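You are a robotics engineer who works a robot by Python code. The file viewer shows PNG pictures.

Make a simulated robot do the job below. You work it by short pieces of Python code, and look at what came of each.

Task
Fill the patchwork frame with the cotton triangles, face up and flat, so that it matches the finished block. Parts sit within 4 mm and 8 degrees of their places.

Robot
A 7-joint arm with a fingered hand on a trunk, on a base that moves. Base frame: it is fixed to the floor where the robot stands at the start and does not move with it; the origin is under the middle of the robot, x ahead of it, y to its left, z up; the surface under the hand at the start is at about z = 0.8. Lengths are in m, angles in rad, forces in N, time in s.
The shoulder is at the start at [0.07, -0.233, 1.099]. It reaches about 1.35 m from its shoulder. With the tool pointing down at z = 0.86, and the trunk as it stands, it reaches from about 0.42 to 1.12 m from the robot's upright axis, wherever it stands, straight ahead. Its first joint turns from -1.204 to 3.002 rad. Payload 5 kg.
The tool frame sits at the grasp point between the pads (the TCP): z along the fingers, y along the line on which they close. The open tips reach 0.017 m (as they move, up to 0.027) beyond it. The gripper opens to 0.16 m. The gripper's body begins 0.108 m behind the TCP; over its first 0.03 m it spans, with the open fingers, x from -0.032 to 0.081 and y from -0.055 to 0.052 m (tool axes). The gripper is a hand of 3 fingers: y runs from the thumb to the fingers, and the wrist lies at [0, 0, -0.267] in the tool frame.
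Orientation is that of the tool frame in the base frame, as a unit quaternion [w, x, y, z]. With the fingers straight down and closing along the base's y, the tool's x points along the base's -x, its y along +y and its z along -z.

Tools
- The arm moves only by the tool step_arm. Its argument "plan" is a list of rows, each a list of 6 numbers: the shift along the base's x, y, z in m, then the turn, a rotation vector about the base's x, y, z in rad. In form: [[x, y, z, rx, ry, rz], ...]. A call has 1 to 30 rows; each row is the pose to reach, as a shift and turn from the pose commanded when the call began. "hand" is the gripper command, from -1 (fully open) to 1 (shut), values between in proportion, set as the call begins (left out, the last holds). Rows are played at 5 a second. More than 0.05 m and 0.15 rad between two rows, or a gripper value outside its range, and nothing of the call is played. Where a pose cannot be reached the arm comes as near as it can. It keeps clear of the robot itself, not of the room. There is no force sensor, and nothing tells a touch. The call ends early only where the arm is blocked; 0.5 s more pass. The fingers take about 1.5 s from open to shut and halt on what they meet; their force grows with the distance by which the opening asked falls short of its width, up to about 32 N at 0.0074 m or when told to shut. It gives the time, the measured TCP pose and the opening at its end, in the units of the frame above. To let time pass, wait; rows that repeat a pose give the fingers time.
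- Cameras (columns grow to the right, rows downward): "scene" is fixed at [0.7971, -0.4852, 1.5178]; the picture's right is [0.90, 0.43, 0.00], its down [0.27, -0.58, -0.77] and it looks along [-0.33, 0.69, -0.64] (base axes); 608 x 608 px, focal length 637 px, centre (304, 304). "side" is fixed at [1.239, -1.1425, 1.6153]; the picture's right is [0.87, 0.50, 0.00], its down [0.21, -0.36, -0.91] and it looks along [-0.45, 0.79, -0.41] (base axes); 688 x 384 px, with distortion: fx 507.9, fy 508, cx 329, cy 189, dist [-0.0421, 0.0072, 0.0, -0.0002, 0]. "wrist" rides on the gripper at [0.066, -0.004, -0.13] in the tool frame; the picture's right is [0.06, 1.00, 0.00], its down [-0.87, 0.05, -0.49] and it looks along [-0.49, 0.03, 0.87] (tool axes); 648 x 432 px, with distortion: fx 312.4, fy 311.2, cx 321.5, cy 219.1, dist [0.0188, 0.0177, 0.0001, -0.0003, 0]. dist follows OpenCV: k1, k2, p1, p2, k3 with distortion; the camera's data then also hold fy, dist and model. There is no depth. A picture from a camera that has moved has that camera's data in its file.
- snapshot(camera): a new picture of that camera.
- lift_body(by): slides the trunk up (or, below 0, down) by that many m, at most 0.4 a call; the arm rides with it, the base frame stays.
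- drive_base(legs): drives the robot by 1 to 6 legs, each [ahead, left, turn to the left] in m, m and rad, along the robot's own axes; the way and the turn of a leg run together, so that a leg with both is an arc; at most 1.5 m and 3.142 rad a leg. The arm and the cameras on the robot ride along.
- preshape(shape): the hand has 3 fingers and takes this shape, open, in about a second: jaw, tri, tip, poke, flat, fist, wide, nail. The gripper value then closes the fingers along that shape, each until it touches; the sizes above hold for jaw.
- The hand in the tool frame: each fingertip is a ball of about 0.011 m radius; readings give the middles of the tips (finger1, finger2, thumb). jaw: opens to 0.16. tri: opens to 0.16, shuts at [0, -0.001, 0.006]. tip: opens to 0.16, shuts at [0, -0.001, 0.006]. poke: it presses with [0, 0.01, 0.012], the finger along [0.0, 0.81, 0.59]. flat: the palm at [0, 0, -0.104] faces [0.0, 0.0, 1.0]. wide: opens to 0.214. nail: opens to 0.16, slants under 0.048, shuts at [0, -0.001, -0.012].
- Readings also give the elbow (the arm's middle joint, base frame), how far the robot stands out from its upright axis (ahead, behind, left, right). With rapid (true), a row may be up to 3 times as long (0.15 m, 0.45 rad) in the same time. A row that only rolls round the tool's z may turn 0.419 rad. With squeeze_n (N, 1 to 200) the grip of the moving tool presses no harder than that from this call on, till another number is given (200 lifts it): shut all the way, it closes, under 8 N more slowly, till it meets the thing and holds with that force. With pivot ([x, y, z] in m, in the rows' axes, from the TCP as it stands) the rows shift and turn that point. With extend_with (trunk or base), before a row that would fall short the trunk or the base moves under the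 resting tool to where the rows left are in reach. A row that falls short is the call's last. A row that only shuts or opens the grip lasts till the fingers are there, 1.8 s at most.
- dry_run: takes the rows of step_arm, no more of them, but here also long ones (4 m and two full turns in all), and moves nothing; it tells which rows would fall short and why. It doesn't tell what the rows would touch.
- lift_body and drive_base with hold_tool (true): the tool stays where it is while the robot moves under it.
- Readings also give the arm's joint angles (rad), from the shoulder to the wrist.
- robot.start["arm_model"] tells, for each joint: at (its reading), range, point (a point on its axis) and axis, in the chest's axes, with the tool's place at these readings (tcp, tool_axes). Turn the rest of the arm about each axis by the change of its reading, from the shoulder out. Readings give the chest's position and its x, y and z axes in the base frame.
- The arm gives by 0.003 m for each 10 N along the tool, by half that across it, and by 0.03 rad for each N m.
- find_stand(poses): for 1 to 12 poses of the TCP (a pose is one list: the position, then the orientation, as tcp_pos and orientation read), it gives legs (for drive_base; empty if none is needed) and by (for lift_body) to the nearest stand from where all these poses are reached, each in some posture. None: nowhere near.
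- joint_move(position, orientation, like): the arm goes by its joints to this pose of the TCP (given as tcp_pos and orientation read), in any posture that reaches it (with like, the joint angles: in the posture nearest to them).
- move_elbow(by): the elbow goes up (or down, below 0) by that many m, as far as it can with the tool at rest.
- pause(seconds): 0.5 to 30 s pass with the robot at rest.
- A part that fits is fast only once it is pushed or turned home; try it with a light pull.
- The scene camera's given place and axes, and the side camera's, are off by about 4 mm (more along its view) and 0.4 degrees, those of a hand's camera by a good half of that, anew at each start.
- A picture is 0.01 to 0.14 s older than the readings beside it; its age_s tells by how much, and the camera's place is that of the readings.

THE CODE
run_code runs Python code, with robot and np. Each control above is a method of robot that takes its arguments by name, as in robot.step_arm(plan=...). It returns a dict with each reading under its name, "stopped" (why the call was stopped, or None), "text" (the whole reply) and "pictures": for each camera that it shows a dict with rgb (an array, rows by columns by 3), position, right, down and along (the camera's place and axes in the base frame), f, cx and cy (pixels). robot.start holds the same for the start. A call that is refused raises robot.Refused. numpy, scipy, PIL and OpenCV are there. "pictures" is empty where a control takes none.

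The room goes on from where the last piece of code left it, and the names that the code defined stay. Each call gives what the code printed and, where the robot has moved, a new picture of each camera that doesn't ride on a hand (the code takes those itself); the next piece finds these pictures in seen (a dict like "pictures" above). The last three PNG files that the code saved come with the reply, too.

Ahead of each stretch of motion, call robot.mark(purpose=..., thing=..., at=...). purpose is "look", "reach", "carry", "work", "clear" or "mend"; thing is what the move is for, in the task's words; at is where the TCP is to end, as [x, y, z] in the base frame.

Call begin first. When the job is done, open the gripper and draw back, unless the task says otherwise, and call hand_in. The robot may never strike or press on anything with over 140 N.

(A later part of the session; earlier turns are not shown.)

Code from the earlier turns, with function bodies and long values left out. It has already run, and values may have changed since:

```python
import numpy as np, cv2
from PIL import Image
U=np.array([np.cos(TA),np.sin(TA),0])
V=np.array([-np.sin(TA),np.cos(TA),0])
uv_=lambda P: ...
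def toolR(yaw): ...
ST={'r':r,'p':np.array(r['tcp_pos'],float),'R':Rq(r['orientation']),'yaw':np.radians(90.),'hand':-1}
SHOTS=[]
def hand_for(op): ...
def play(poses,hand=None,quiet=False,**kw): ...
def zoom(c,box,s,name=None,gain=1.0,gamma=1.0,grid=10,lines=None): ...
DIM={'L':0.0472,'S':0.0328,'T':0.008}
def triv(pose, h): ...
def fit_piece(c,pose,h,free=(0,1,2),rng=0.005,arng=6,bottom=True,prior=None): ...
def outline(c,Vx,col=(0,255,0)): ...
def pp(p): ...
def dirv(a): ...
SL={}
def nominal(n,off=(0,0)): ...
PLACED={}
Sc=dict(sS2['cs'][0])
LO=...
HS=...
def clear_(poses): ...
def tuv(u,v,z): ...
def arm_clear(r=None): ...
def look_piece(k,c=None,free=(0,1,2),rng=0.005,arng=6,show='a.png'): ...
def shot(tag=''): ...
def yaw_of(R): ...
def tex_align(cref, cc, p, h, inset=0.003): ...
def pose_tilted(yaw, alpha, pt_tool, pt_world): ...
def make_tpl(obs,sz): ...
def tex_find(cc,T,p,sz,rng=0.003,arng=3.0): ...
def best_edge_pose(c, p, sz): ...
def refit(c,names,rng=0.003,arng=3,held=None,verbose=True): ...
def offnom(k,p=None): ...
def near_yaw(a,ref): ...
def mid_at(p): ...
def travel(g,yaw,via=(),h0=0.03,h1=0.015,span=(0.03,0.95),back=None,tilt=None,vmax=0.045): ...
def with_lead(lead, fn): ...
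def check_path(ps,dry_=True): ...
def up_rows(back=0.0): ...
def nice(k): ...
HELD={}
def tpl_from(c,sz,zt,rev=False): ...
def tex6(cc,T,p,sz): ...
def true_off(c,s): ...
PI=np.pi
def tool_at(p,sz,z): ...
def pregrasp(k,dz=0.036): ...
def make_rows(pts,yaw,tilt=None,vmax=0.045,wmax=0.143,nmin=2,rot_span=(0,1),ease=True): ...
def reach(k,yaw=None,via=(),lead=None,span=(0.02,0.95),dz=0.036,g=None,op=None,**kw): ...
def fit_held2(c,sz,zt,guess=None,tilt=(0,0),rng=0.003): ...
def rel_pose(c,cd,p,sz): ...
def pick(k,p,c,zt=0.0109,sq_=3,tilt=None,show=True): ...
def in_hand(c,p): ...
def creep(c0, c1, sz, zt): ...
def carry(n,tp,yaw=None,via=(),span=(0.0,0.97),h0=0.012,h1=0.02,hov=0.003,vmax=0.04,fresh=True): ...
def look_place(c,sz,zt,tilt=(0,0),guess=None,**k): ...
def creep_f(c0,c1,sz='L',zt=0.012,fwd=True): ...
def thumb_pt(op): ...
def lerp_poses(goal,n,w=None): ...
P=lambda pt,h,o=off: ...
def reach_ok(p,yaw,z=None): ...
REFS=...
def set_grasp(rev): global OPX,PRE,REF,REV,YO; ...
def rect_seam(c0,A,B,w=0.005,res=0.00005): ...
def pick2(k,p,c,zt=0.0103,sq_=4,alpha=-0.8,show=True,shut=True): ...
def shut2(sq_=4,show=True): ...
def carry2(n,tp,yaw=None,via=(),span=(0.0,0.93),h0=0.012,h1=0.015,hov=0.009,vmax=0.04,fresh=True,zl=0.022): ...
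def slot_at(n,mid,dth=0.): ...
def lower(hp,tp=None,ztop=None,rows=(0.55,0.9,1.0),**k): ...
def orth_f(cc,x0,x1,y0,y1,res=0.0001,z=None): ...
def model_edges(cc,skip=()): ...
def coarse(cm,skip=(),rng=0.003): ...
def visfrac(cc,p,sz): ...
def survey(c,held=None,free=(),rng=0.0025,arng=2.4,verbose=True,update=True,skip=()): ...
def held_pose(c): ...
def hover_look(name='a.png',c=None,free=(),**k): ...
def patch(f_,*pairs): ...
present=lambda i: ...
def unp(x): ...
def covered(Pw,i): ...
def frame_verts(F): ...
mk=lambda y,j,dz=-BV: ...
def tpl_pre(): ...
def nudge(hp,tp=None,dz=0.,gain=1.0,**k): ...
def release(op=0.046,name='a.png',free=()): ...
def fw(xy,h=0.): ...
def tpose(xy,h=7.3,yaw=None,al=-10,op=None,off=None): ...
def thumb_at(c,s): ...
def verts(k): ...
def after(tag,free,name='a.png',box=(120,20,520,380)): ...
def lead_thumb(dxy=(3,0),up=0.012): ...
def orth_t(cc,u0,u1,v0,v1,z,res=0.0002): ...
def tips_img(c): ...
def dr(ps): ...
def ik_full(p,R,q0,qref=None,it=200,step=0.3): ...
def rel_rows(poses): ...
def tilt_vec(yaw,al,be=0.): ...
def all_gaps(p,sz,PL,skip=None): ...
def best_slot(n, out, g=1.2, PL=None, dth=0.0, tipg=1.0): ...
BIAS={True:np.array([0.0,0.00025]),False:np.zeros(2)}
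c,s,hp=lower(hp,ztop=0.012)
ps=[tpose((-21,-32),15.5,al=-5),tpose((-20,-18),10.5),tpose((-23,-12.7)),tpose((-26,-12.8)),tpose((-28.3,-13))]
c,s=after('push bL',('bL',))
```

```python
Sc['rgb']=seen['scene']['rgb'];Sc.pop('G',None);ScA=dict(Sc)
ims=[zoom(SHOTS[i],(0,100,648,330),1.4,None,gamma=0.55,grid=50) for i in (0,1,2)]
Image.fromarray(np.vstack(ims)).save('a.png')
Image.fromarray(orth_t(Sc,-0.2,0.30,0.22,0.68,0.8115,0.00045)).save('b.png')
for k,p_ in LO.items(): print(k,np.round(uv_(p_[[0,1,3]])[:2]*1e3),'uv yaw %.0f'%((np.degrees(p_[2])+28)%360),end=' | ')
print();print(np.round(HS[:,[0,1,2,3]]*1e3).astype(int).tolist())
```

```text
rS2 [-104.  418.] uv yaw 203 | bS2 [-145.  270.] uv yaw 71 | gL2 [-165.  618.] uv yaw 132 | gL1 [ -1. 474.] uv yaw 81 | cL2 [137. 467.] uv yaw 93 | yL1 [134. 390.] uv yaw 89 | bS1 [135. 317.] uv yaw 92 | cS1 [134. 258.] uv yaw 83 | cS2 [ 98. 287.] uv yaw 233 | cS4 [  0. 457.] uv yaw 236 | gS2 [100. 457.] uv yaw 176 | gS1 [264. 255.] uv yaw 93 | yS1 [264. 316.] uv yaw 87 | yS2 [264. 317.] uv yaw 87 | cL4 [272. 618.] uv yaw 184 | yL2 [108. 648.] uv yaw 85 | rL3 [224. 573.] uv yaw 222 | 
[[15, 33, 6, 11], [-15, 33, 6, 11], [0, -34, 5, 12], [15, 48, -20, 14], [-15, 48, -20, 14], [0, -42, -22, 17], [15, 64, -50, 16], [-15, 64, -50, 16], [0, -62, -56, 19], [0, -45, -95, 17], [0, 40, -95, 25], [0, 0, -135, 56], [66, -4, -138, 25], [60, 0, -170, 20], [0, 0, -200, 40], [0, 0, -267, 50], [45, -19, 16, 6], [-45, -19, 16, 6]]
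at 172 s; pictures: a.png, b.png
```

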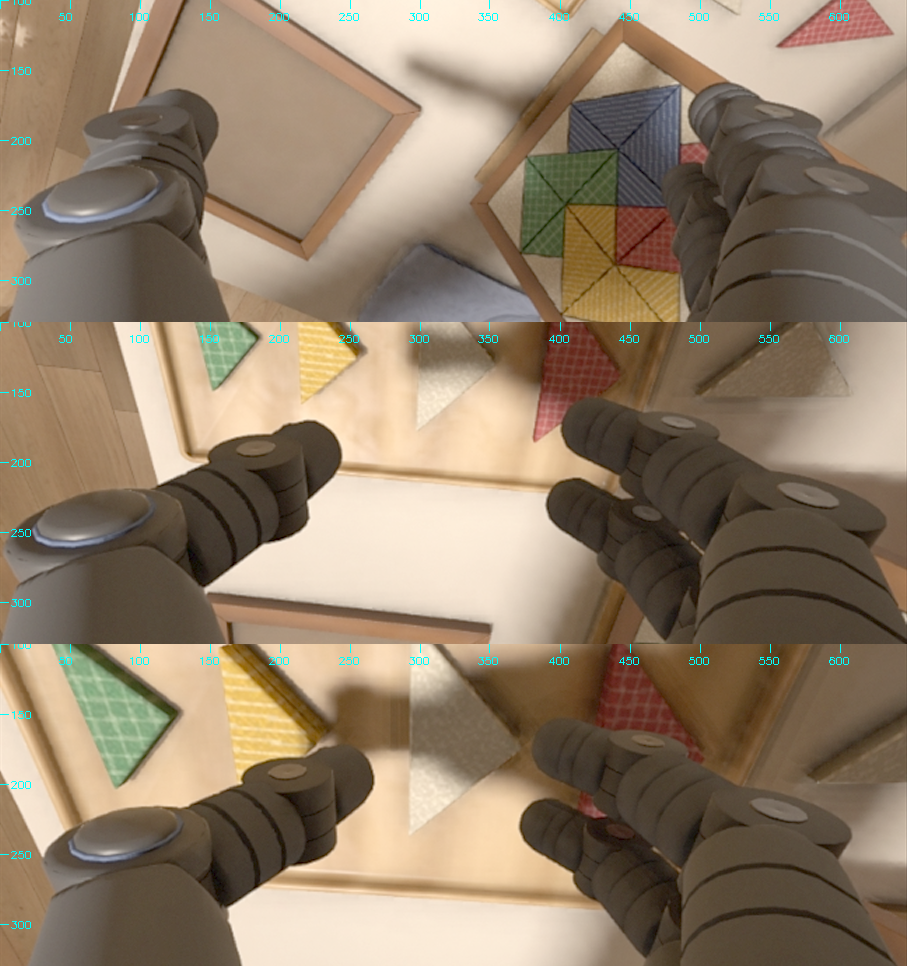

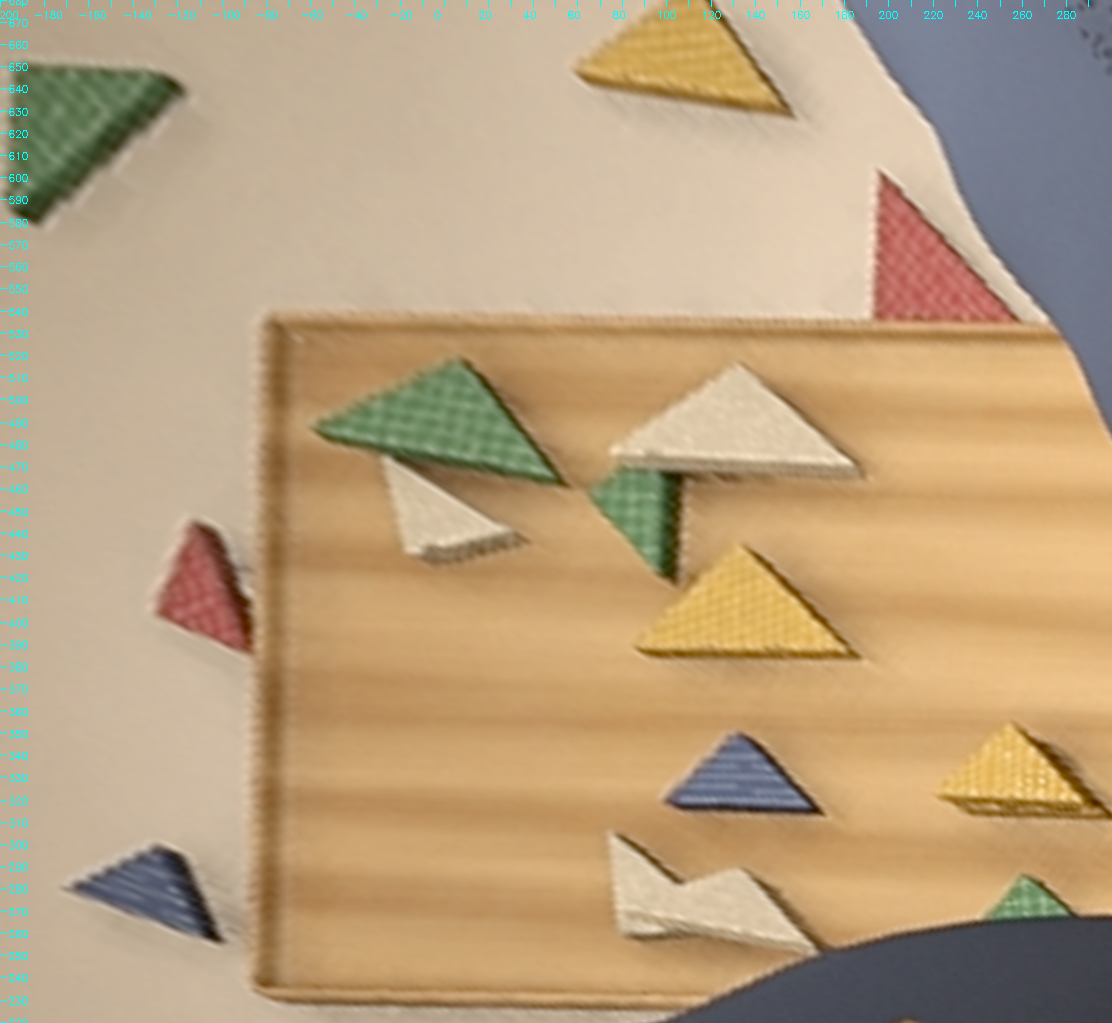

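```python
def rng_at(P_):
    q=ik_full(np.r_[P_[:2],0.83],toolR(np.radians(200)),ST['r']['joint angles'],[1.62,0.9,-1.97,2.0,-1.25,0,0]);m=200+np.degrees(q[6]);return m,q
for k,p_ in LO.items():
    a=np.degrees(p_[2])%360;out={}
    for rev in (0,1):
        set_grasp(bool(rev));g=tool_at(p_,k[1],0.83);m,q=rng_at(g)
        for y_ in (a+180*rev-360,a+180*rev,a+180*rev+360):
            if abs(y_-m)<190: out[('R' if rev else 'F')+'%d'%y_]=(int(y_-m),reach_ok(g,np.radians(y_))[0])
    print(k,out,'j5 %.2f'%q[4])
for n in SL:
    if n in PLACED: continue
    p_=nominal(n);a=np.degrees(p_[2])%360;out={}
    for rev in (0,1):
        set_grasp(bool(rev));g=tool_at(p_,SL[n]['sz'],0.83);m,q=rng_at(g)
        for y_ in (a+180*rev-360,a+180*rev,a+180*rev+360):
            if abs(y_-m)<190: out[('R' if rev else 'F')+'%d'%y_]=(int(y_-m),reach_ok(g,np.radians(y_))[0] if abs(y_-m)>150 else True)
    print(n,out)
set_grasp(True)
```

```text
rS2 {'F175': (-68, True), 'R355': (110, True)} j5 -1.30
bS2 {'F402': (142, True), 'R222': (-36, True)} j5 -1.33
gL2 {'F103': (-111, True), 'R283': (68, True)} j5 -1.26
gL1 {'F52': (-180, False), 'F412': (179, True), 'R232': (0, True)} j5 -1.27
cL2 {'F64': (-163, True), 'R244': (16, True)} j5 -1.25
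yL1 {'F61': (-175, True), 'F421': (184, True), 'R241': (4, True)} j5 -1.26
bS1 {'F64': (-182, False), 'F424': (177, True), 'R244': (-1, True)} j5 -1.27
cS1 {'F414': (161, True), 'R234': (-17, True)} j5 -1.28
cS2 {'F204': (-50, True), 'R384': (128, True)} j5 -1.29
cS4 {'F207': (-30, True), 'R387': (148, True)} j5 -1.28
gS2 {'F148': (-85, True), 'R328': (93, True)} j5 -1.26
gS1 {'F64': (-176, False), 'F424': (183, False), 'R244': (3, True)} j5 -1.25
yS1 {'F58': (-175, False), 'F418': (184, False), 'R238': (4, True)} j5 -1.24
yS2 {'F59': (-175, False), 'F419': (184, False), 'R239': (4, True)} j5 -1.24
cL4 {'F156': (-52, True), 'R336': (127, True)} j5 -1.21
yL2 {'F57': (-152, True), 'R237': (28, True)} j5 -1.23
rL3 {'F194': (-22, True), 'R374': (157, True)} j5 -1.23
cTR {'F12': (-165, True), 'R192': (15, True)}
cBR {'F282': (102, True), 'R102': (-77, True)}
yTR {'F192': (10, True), 'R12': (-169, True)}
gBR {'F102': (-81, True), 'R282': (98, True)}
rT {'F192': (2, True), 'R12': (-178, False), 'R372': (181, False)}
yR {'F102': (-80, True), 'R282': (99, True)}
gB {'F12': (-177, False), 'F372': (182, False), 'R192': (3, True)}
cT {'F237': (50, True), 'R57': (-129, True)}
cR {'F147': (-30, True), 'R327': (148, True)}
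cB {'F57': (-134, True), 'R237': (45, True)}
yT {'F147': (-37, True), 'R327': (141, True)}
gR {'F57': (-124, True), 'R237': (55, True)}
bB {'F327': (132, True), 'R147': (-46, True)}
rC {'F237': (47, True), 'R57': (-132, True)}
yC {'F147': (-39, True), 'R327': (139, True)}
gC {'F57': (-133, True), 'R237': (46, True)}
bC {'F327': (134, True), 'R147': (-45, True)}
at 172 s; pictures: scene, side
```

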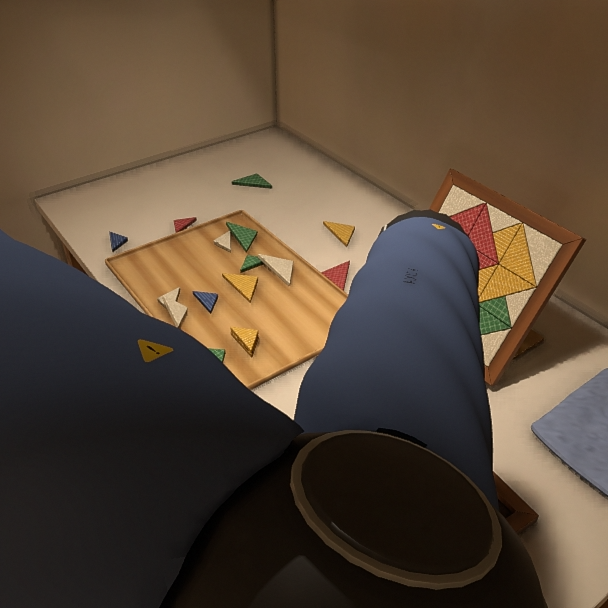

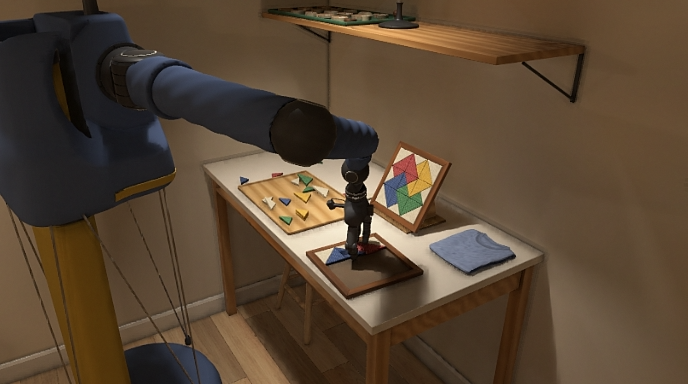

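```python
def cen(p,sz): return triv(p,DIM[sz])[0].mean(0)
def thumb_pose(P_,yaw,al,op): return pose_tilted(yaw,np.radians(al),thumb_pt(op),np.array(P_,float))
yw=np.radians(242);ce=cen(LO['cL4'],'L');g,R,_=thumb_pose([ce[0],ce[1],0.838],yw,-4,0.13)
lead=lead_thumb((3,0))
ps=with_lead(lead,lambda:travel(g,yw,[tuv(0.27,0.42,0.865)],0.02,0.008,(0.0,0.85),tilt=tilt_vec(yw,-4)))
HS0=HS.copy()
def hs_open(op):
    H=HS0.copy()[:16];dy=op/2-0.022
    for i,w in ((0,1),(1,1),(2,-1),(3,.85),(4,.85),(5,-.9),(6,.5),(7,.5),(8,-.55),(9,-.1),(10,.1)): H[i,1]+=w*dy
    return H
HS=hs_open(0.13);ok=check_path(ps);HS=HS0
if ok:
    robot.mark(purpose='reach',thing='large cream triangle beside the block',at=[float(g[0]),float(g[1]),float(g[2]-0.019)])
    play(ps,hand=hand_for(0.13));print('shelf',arm_clear())
    c=shot('pre cL4');p,inf=fit_piece(c,LO['cL4'],DIM['L']);print(pp(LO['cL4']),pp(p),inf['n'],inf['mean'],c['tips'])
    p3,inf=fit_piece(c,LO['rL3'],DIM['L']);print(pp(LO['rL3']),pp(p3),inf['n'],inf['mean'])
    zoom(c,(0,0,648,432),1.8,'a.png',gamma=0.6,grid=50,lines=[outline(c,triv(p,DIM['L'])[0]),outline(c,triv(p3,DIM['L'])[0])])
```

```text
rows 24 block/wall clear [0.022, 0.201] z [0.835 0.844 0.848 0.861 0.853 0.848] zmax 0.861
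t 176.6 tcp [0.4793, 0.3576, 0.8481] err mm [-0.3 -0.1 -0.2] mrad [ 0.  3. -7.] open 0.1307 q [ 1.56  0.74 -1.86  1.66 -1.31  0.03 -0.48] elb [0.59 0.34 1.34] 
shelf 0.086
[0.5309 0.4181 156.2 deg z 0.8082 tilt 0.0 0.0] [0.5331 0.4186 156.3 deg z 0.8082 tilt 0.0 0.0] [8, 11, 2] [0.12, 0.01, 0.02] [[ 0.0149  0.0748  0.0052]
 [-0.0152  0.0761  0.0072]
 [ 0.0001 -0.0767  0.0054]]
[0.4672 0.4006 -165.7 deg z 0.8082 tilt 0.0 0.0] [0.4687 0.4016 -165.4 deg z 0.8082 tilt 0.0 0.0] [7, 9, 8] [0.01, -0.07, 0.02]
at 177 s; pictures: scene, side, a.png
```

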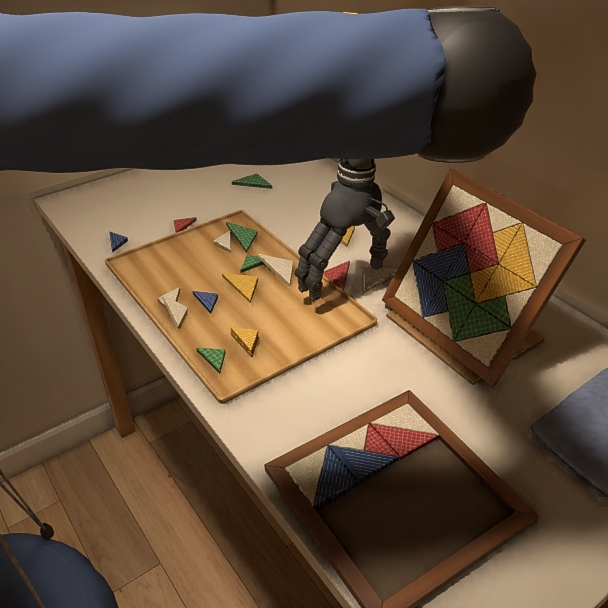

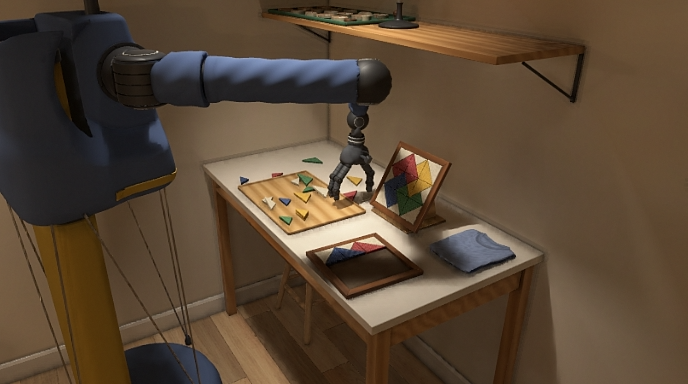

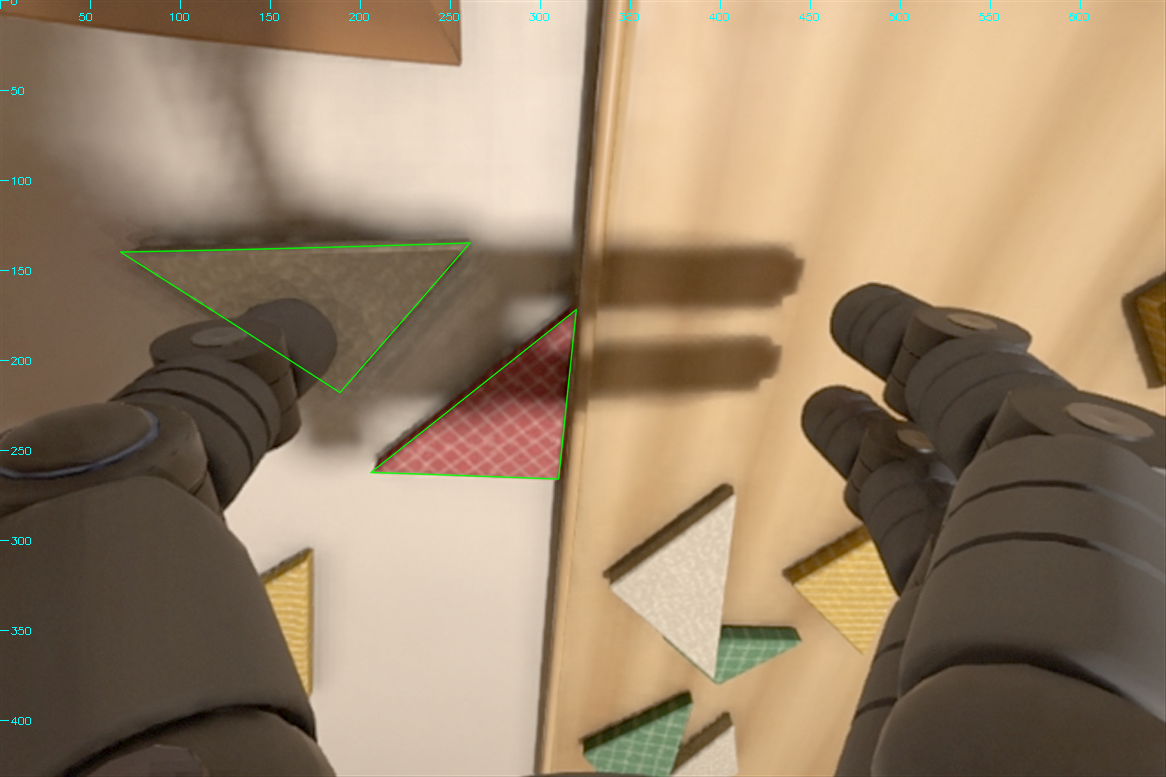

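```python
LO['cL4']=p;LO['rL3']=p3
def top_drag(k,shift,ztop,press=0.0014,n=4,yaw=None,al=-4,op=0.13,at=None,off=0):
    yaw=ST['yaw'] if yaw is None else yaw;ce=cen(LO[k],k[1]) if at is None else np.array(at,float);A=np.r_[ce[:2],ztop+0.012-press]-off;sh=np.r_[shift[:2],0]
    T=lambda P_:thumb_pose(P_,yaw,al,op);w=[0.1,0.4,0.75,0.95,1.0] if np.linalg.norm(sh)<0.05 else [0.06,0.25,0.5,0.75,0.94,1.0]
    robot.mark(purpose='work',thing=nice(k)+': slide it clear with the fingertip',at=[float(x) for x in T(A+sh)[0]])
    ps=[T(A+[0,0,0.009]),T(A+[0,0,0.003]),T(A)]+[T(A+sh*f_) for f_ in w]
    return ps
sh=-0.032*U+0.022*V
set_grasp(False);q=LO['cL4'].copy();q[:2]+=sh[:2];print('grasp clearance',clear_([(tool_at(q,'L',z_),toolR(q[2]),0) for z_ in (0.82,0.845)]))
ps=top_drag('cL4',sh,0.8085);r=play(ps)
c=shot('drag cL4');p,inf=fit_piece(c,q,DIM['L'],rng=0.008,arng=12);print(pp(q),pp(p),inf['n'],inf['mean'],c['tips'])
zoom(c,(0,0,648,432),1.8,'a.png',gamma=0.6,grid=50,lines=[outline(c,triv(p,DIM['L'])[0])])
```

```text
grasp clearance (np.float64(0.017), np.float64(0.153))
t 178.4 tcp [0.4652, 0.3925, 0.8299] err mm [ 1.2 -0.1  0.5] mrad [ 4. -0. -7.] open 0.1304 q [ 1.58  0.66 -1.93  1.58 -1.25  0.06 -0.48] elb [0.56 0.36 1.34] 
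[0.5152 0.4530 156.3 deg z 0.8082 tilt 0.0 0.0] [0.5217 0.4511 145.4 deg z 0.8082 tilt 0.0 0.0] [3, 5, 0] [0.0, 0.18, None] [[ 0.0149  0.0748  0.0052]
 [-0.0152  0.0761  0.0072]
 [ 0.0001 -0.0767  0.0054]]
at 178 s; pictures: scene, side, a.png
```

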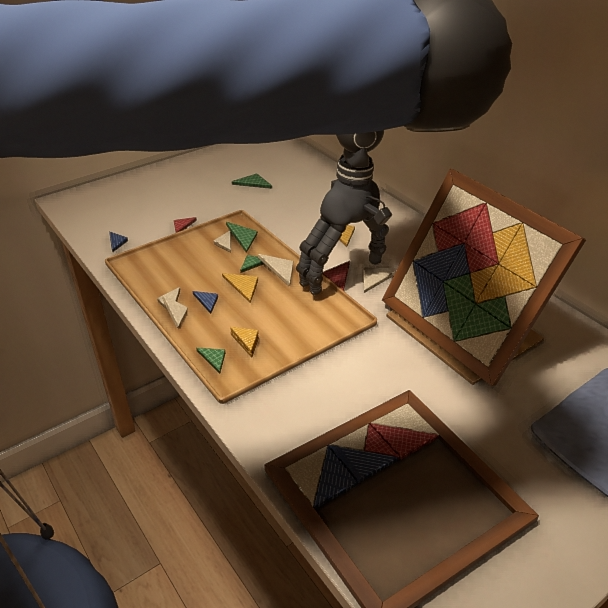

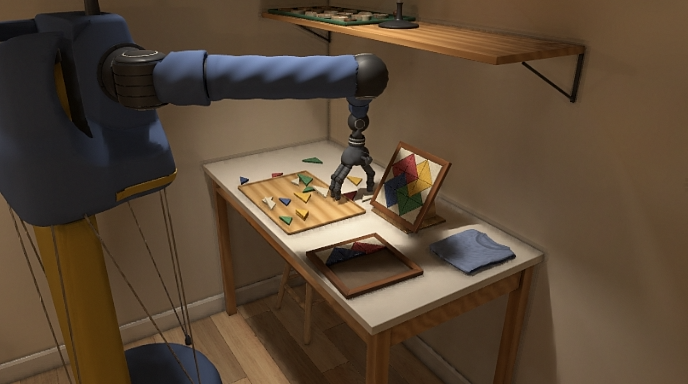

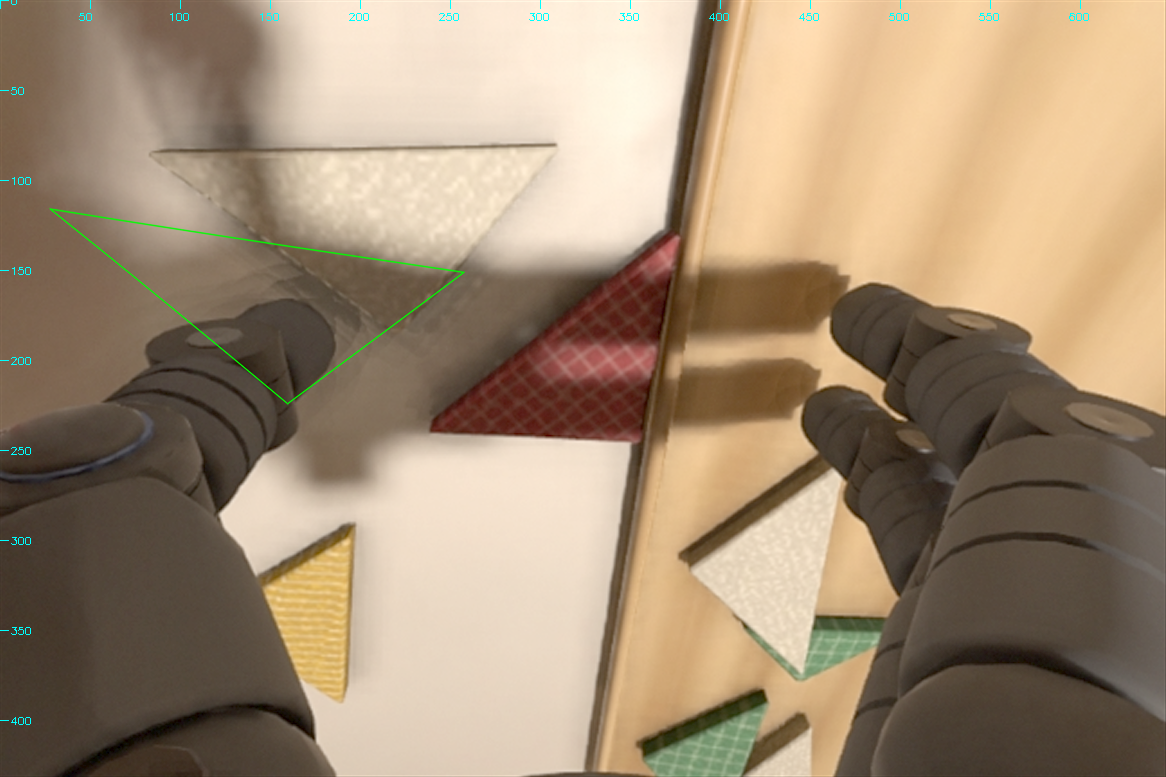

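```python
c0=SHOTS[-2];c1=SHOTS[-1]
xa,_=tex_align(c0,c1,LO['cL4'],DIM['L']);xb,_=tex_align(c0,c1,LO['rL3'],DIM['L']);print(np.round(xa*1e3,2),np.round(xb*1e3,2))
for k in ('cL4','rL3'):
    for cc in (c0,c1):
        p_,inf=fit_piece(cc,LO[k],DIM['L'],free=(0,1,2,3),prior=[.004,.004,.1,.01,.1,.1]);print(k,pp(p_),inf['n'])
for cc in (c0,c1):
    p_,inf=fit_piece(cc,LO['yL1'],DIM['L'],free=(0,1,2,3),prior=[.004,.004,.1,.01,.1,.1]);print('yL1',pp(p_),inf['n'])
for i in (55,68,2,24,34,45,14):
    k={55:'S',68:'S'}.get(i,'L');cc=SHOTS[i];rev=i in (55,68,45);m=cc['tcp']+cc['Rt']@np.r_[REFS[rev][k],0.036];z_=0.8124 if i in (55,68,2,24) else 0.8082
    p_,inf=fit_piece(cc,np.array([m[0],m[1],yaw_of(cc['Rt'])+PI*rev,z_,0,0]),DIM[k],free=(0,1,2,3),prior=[.004,.004,.1,.01,.1,.1],rng=0.008);print(cc['tag'],pp(p_),inf['n'],inf['rms'])
sc1=seen['scene'];sd1=seen['side']
Image.fromarray(np.hstack([zoom(sc1,(340,210,420,300),8,None,gamma=0.6,grid=0),zoom(sd1,(345,165,390,210),16,None,gamma=0.6,grid=0)])).save('a.png')
zoom(c1,(70,130,230,290),6,'b.png',gamma=0.5)
```

```text
[ 2.05  0.57 -0.52  1.88] [ 2.35  0.77  0.35 -0.32]
cL4 [0.5331 0.4186 156.3 deg z 0.8081 tilt 0.0 0.0] [8, 11, 2]
cL4 [0.5308 0.4191 156.4 deg z 0.8073 tilt 0.0 0.0] [7, 11, 6]
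rL3 [0.4686 0.4017 -165.4 deg z 0.8080 tilt 0.0 0.0] [7, 9, 8]
rL3 [0.4675 0.4008 -165.7 deg z 0.8096 tilt 0.0 0.0] [7, 8, 8]
yL1 [0.3027 0.2806 61.8 deg z 0.8125 tilt 0.0 0.0] [6, 0, 4]
yL1 [0.2950 0.2769 55.4 deg z 0.8124 tilt 0.0 0.0] [0, 0, 0]
pre cS3 [0.1513 0.2841 60.4 deg z 0.8107 tilt 0.0 0.0] [5, 8, 5] 0.25
pre rS1 [0.1219 0.2292 65.0 deg z 0.8116 tilt 0.0 0.0] [5, 8, 5] 0.24
pre1 [0.4165 0.2164 62.7 deg z 0.8121 tilt 0.0 0.0] [8, 11, 7] 0.32
pre rL1 [0.4557 0.2871 63.7 deg z 0.8117 tilt 0.0 0.0] [7, 11, 7] 0.26
pre cL3 [0.2898 0.5288 144.8 deg z 0.8073 tilt 0.0 0.0] [6, 11, 7] 0.44
pre bL2 [-0.0547 0.5098 186.1 deg z 0.8053 tilt 0.0 0.0] [8, 11, 8] 0.38
pre rL2 [0.5701 0.5572 -170.1 deg z 0.8063 tilt 0.0 0.0] [7, 11, 7] 0.18
at 178 s; pictures: a.png, b.png
```

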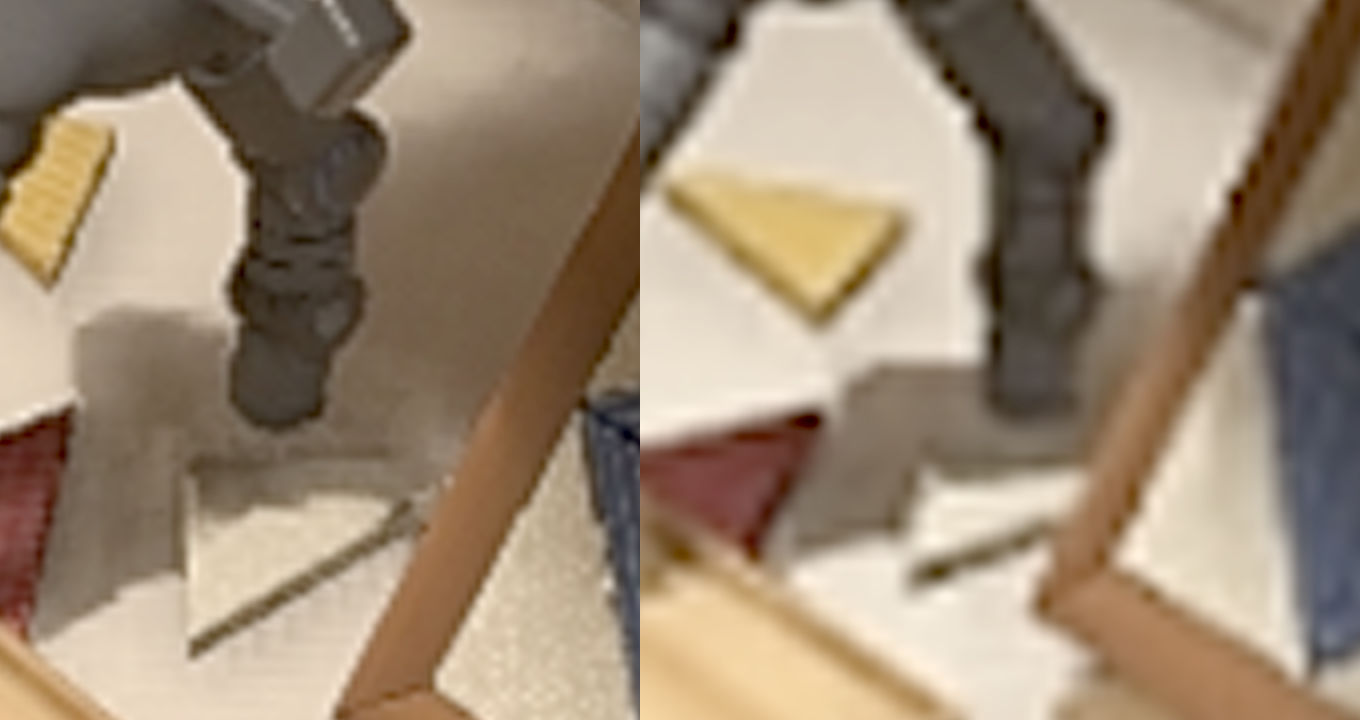

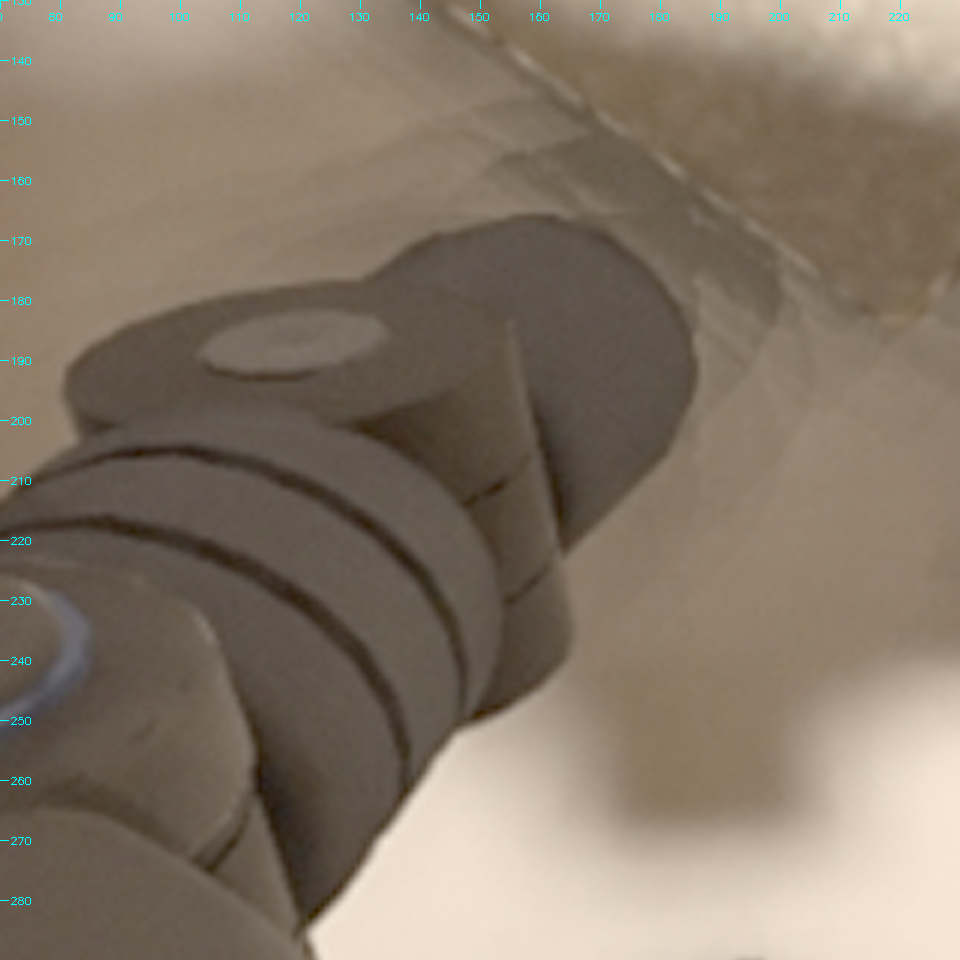

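```python
ZTAB=0.8072
ps=top_drag('cL4',sh,0.8080,press=0.003);robot.mark(purpose='mend',thing='large cream triangle: slide it clear of the block',at=[float(x) for x in ps[-1][0]])
ps=[(ST['p']+[0,0,0.005]-0.3*sh,ST['R'],ST['yaw']),(ps[0][0]+0.15*sh-[0,0,0.002],ps[0][1],ps[0][2])]+ps[1:3]
r=play(ps);c=shot('press cL4');x,_=tex_align(c1,c,LO['rL3'],DIM['L']);print('z true-cmd change %.2f'%(((c['tcp']+x[:3]-c['cmd'])-(c1['tcp']-c1['cmd']))[2]*1e3),c['tips'])
zoom(c,(50,100,330,300),4,'b.png',gamma=0.5)
```

```text
t 179.7 tcp [0.4809, 0.3609, 0.8314] err mm [-1.   2.7  4.1] mrad [14. -7. -5.] open 0.1303 q [ 1.58  0.73 -1.93  1.66 -1.24  0.02 -0.48] elb [0.59 0.34 1.34] 
z true-cmd change 3.64 [[ 0.0149  0.0748  0.0052]
 [-0.0152  0.0761  0.0072]
 [ 0.     -0.0779  0.0048]]
at 180 s; pictures: scene, side, b.png
```

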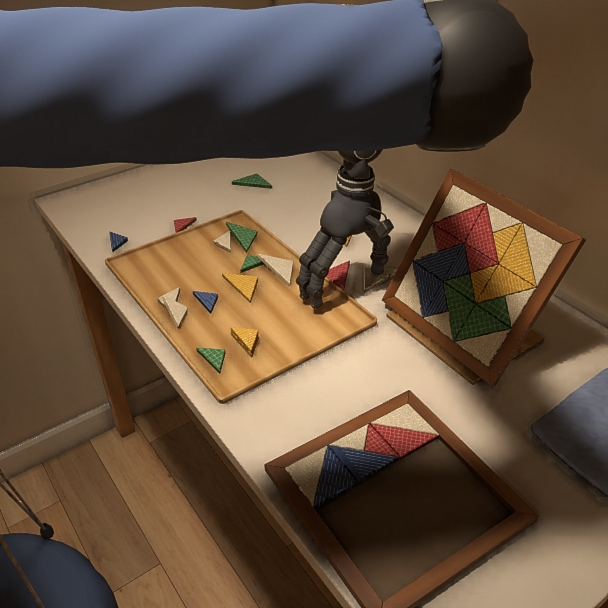

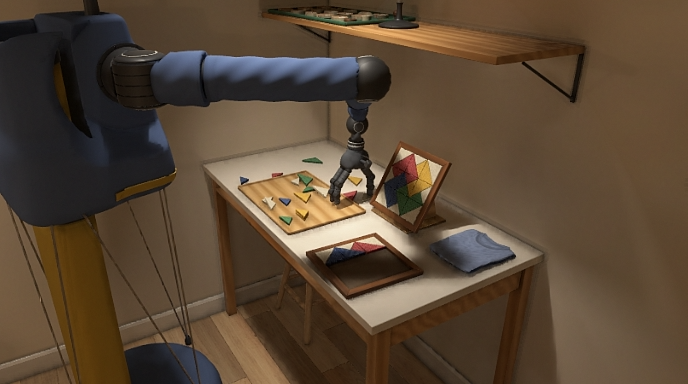

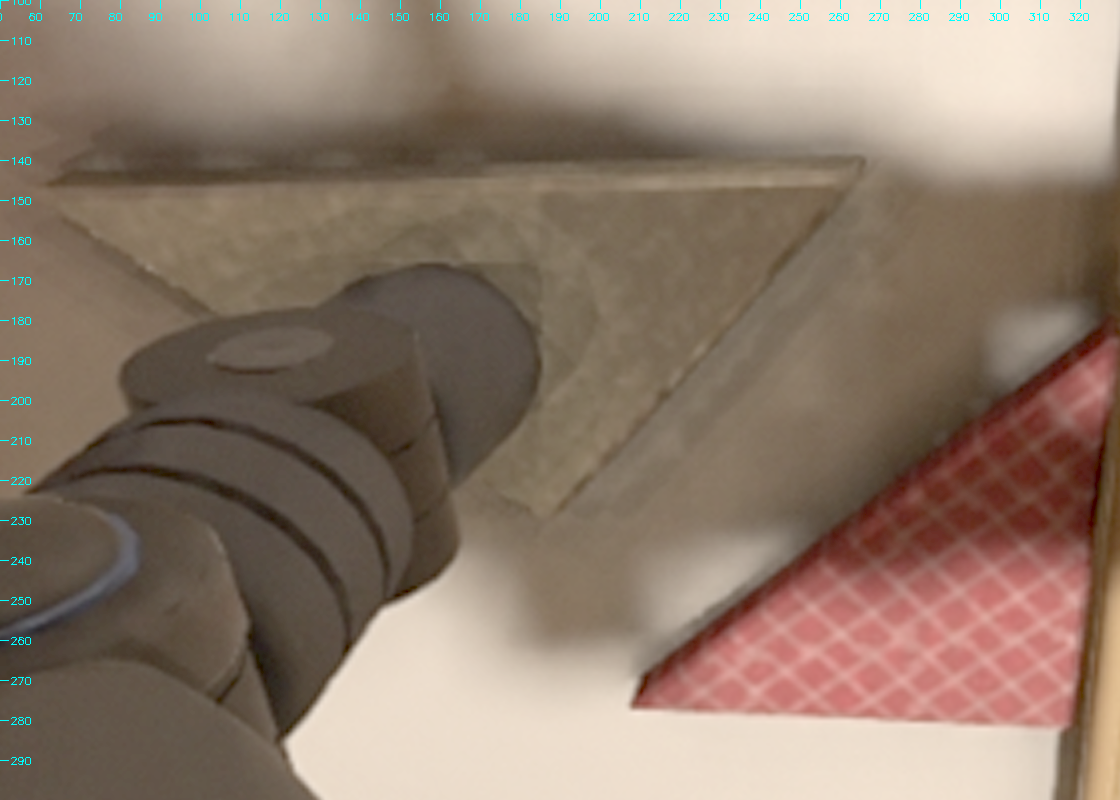

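```python
q0=LO['cL4'];d=dirv(q0[2]);e=dirv(q0[2]+PI/2);sh=-0.032*U+0.020*V
cp=np.r_[q0[:2],0]+e*0.010;print(np.round(uv_(cp),3))
T=lambda P_,z:thumb_pose(np.r_[P_[:2],z],ST['yaw'],-5,0.13);A=cp-d*0.0092;ce=cen(q0,'L')
ps=[T(ce,0.8255),T(ce*0.4+0.6*(A-d*0.004),0.827),T(A-d*0.0045,0.822),T(A-d*0.003,0.8155)]+[T(A+sh*f_,0.8152) for f_ in (0.05,0.3,0.6,0.88,1.0)]
HS=hs_open(0.13);ok=check_path(ps);HS=HS0
if ok:
    robot.mark(purpose='work',thing='large cream triangle: push it clear of the block',at=[float(x) for x in ps[-1][0]])
    r=play(ps);q=q0.copy();q[:2]+=sh[:2]
    c=shot('pushed cL4');p,inf=fit_piece(c,q,DIM['L'],rng=0.012,arng=21);print(pp(q),pp(p),inf['n'],inf['mean'])
    zoom(c,(0,0,648,432),1.8,'a.png',gamma=0.6,grid=50,lines=[outline(c,triv(p,DIM['L'])[0])])
```

```text
[0.275 0.61  0.   ]
rows 9 block/wall clear [0.013, 0.186] z [0.837 0.839 0.834 0.827 0.827 0.827] zmax 0.839
t 181.8 tcp [0.4831, 0.3709, 0.8279] err mm [ 0.8 -0.8  1. ] mrad [-1.  1. -5.] open 0.13 q [ 1.58  0.7  -1.93  1.59 -1.26  0.07 -0.51] elb [0.58 0.35 1.34] 
[0.5143 0.4513 156.3 deg z 0.8082 tilt 0.0 0.0] [0.5064 0.4418 161.7 deg z 0.8082 tilt 0.0 0.0] [7, 4, 2] [-0.08, -0.03, -0.26]
at 182 s; pictures: scene, side, a.png
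```

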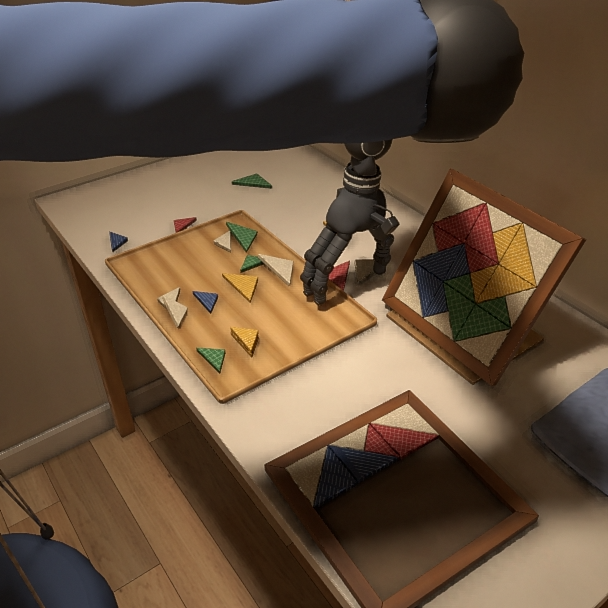

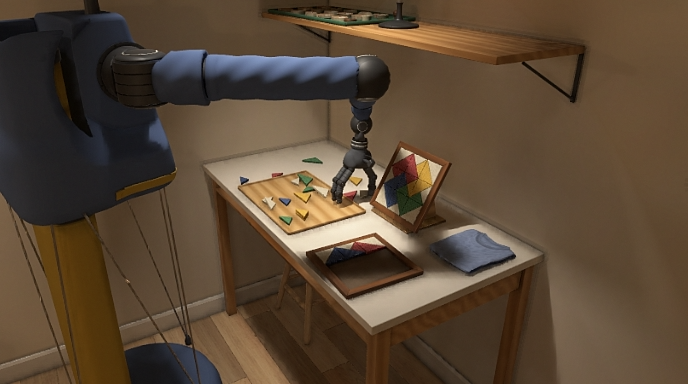

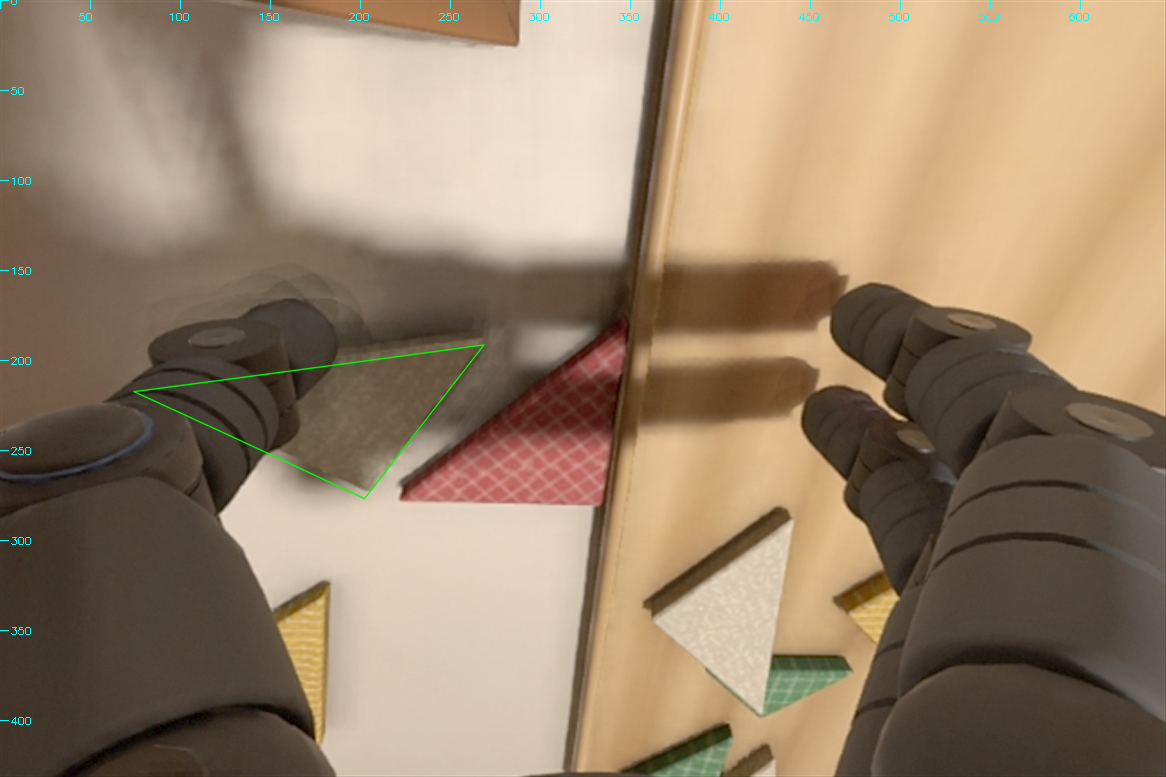

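```python
p[3]=ZTAB;LO['cL4']=p;set_grasp(True)
g=tool_at(p,'L',ZTAB+0.036);yw=near_yaw(p[2]+PI,np.radians(300))
lead=[(ST['p']+0.001*U+[0,0,0.005],ST['R'],ST['yaw']),(ST['p']-0.004*U+[0,0,0.016],ST['R'],ST['yaw'])]
ps=with_lead(lead,lambda:make_rows([tuv(0.195,0.555,0.852),tuv(0.185,0.61,0.848),g],yw,rot_span=(0.08,0.9),vmax=0.04))
for j,ps_ in enumerate(ps):
    HS=hs_open(max(0.051,0.13-0.018*max(0,j-1)));print([float(x) for x in clear_([ps_])],end=' ')
HS=hs_open(0.051);ok=check_path(ps);HS=HS0
print(np.round(uv_(g),3),np.degrees(yw))
```

```text
[0.048, 0.186] [0.055, 0.186] [0.058, 0.19] [0.054, 0.195] [0.049, 0.2] [0.046, 0.206] [0.046, 0.208] [0.049, 0.203] [0.054, 0.192] [0.061, 0.182] [0.052, 0.171] [0.044, 0.162] [0.038, 0.155] [0.036, 0.148] [0.034, 0.145] [0.03, 0.143] [0.024, 0.139] [0.02, 0.138] rows 18 block/wall clear [0.02, 0.138] z [0.832 0.843 0.844 0.848 0.845 0.843] zmax 0.848
[0.217 0.623 0.843] 341.6545358892985
at 182 s; pictures: scene, side
```

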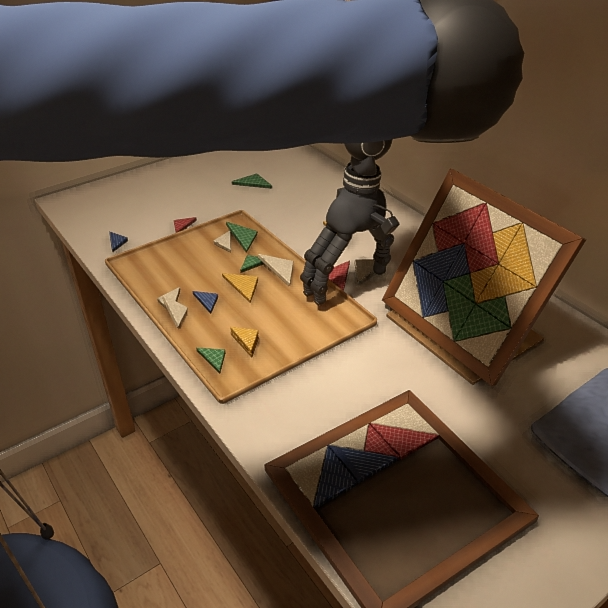

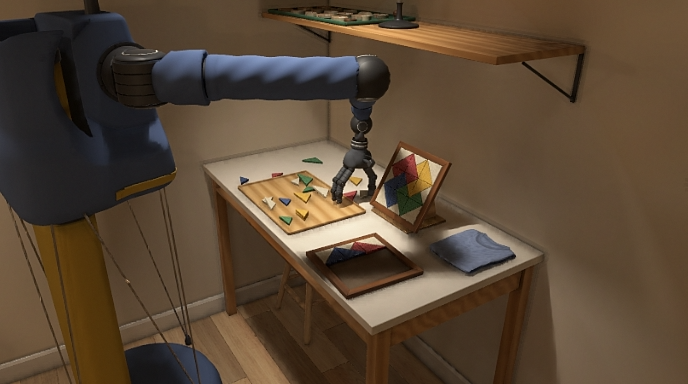

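```python
robot.mark(purpose='reach',thing='large cream triangle',at=[float(x) for x in tool_at(p,'L',ZTAB+0.011)])
play(ps[:2],quiet=True);play(ps[2:],hand=hand_for(0.051),squeeze_n=20);print('shelf',arm_clear())
p,c=look_piece('cL4')
for fr_ in ((0,1,2,3),): print(pp(fit_piece(c,p,DIM['L'],free=fr_,prior=[.004,.004,.1,.01,.1,.1],rng=0)[0]))
```

```text
t 186.6 tcp [0.4829, 0.4486, 0.8431] err mm [-0.8  0.1 -0.1] mrad [-0. -3. -1.] open 0.0517 q [ 1.75  0.55 -2.21  1.5  -1.04  0.18 -2.18] elb [0.5  0.38 1.41] 
shelf 0.026
cL4 [0.5064 0.4418 161.7 deg z 0.8072 tilt 0.0 0.0] -> [0.5081 0.4394 162.2 deg z 0.8072 tilt 0.0 0.0] [8, 7, 8] 0.42 [0.1, 0.31, 0.12]
[0.5080 0.4389 162.2 deg z 0.8058 tilt 0.0 0.0]
at 187 s; pictures: scene, side, a.png
```

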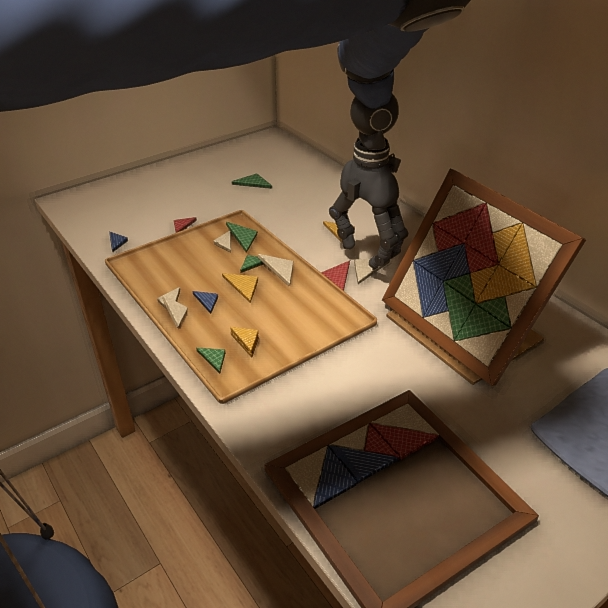

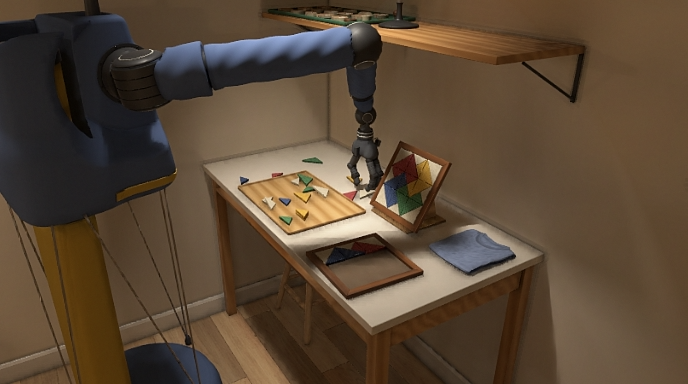

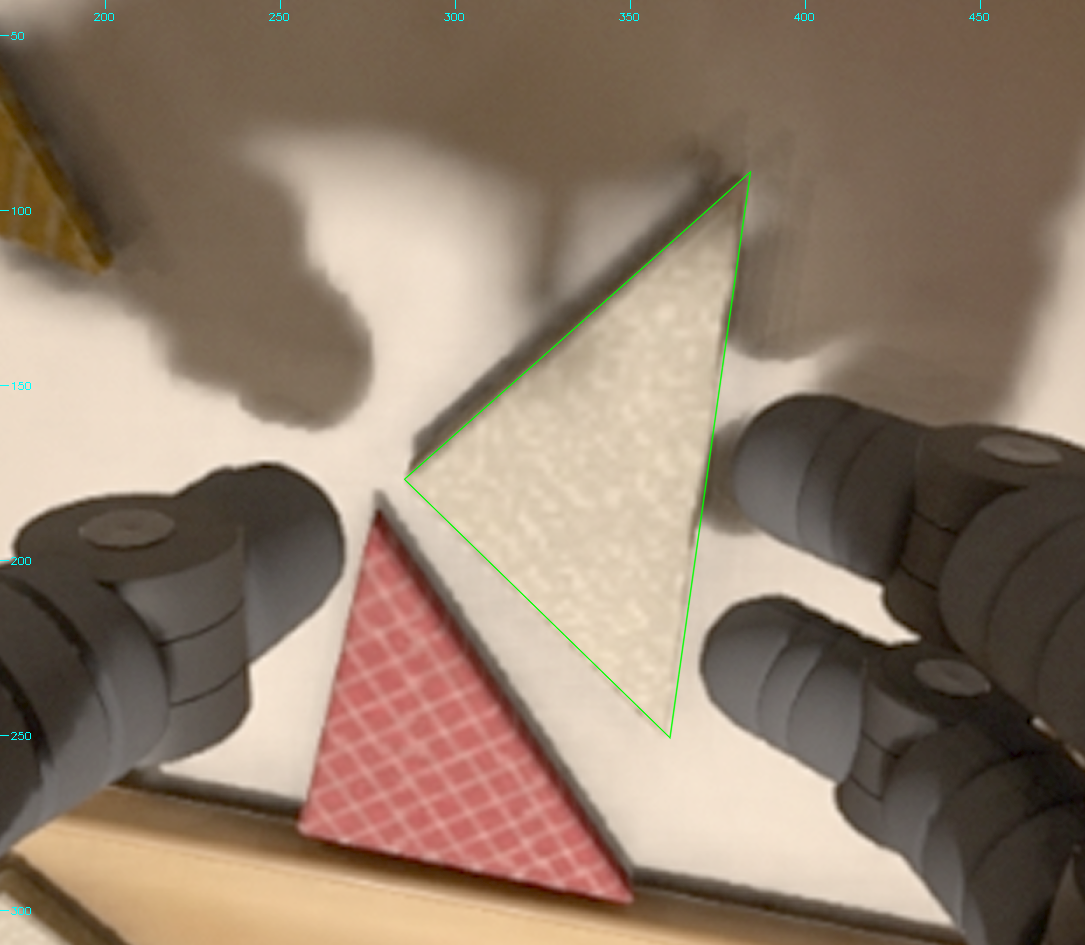

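```python
r=pick2('cL4',p,c)
if r: print(tips_img(HELD['shut']));print('shelf',arm_clear())
```

```text
near: to go [ 0.  -0.4 -4.6] z bias -0.1 off [-1.3 -0.2  0.5]
down: in tool [ 1.5 24.2 11.3] give 0.99 op 0.048 [[14.7, 34.4, 5.6], [-15.1, 34.8, 5.8], [0.4, -33.7, 4.1]] cmd z over top 9.7
shut 0.0427 (want 0.0431) [[15.3, 32.1, 6.6], [-15.2, 31.6, 6.8], [-0.2, -34.4, 4.9]] in tool [ 1.4 23.7 11.9] t 188.9
(array([ 31.9482,  31.7191, -34.111 ]), np.float64(42.94461552141884))
shelf 0.037
at 189 s; pictures: scene, side, a.png
```

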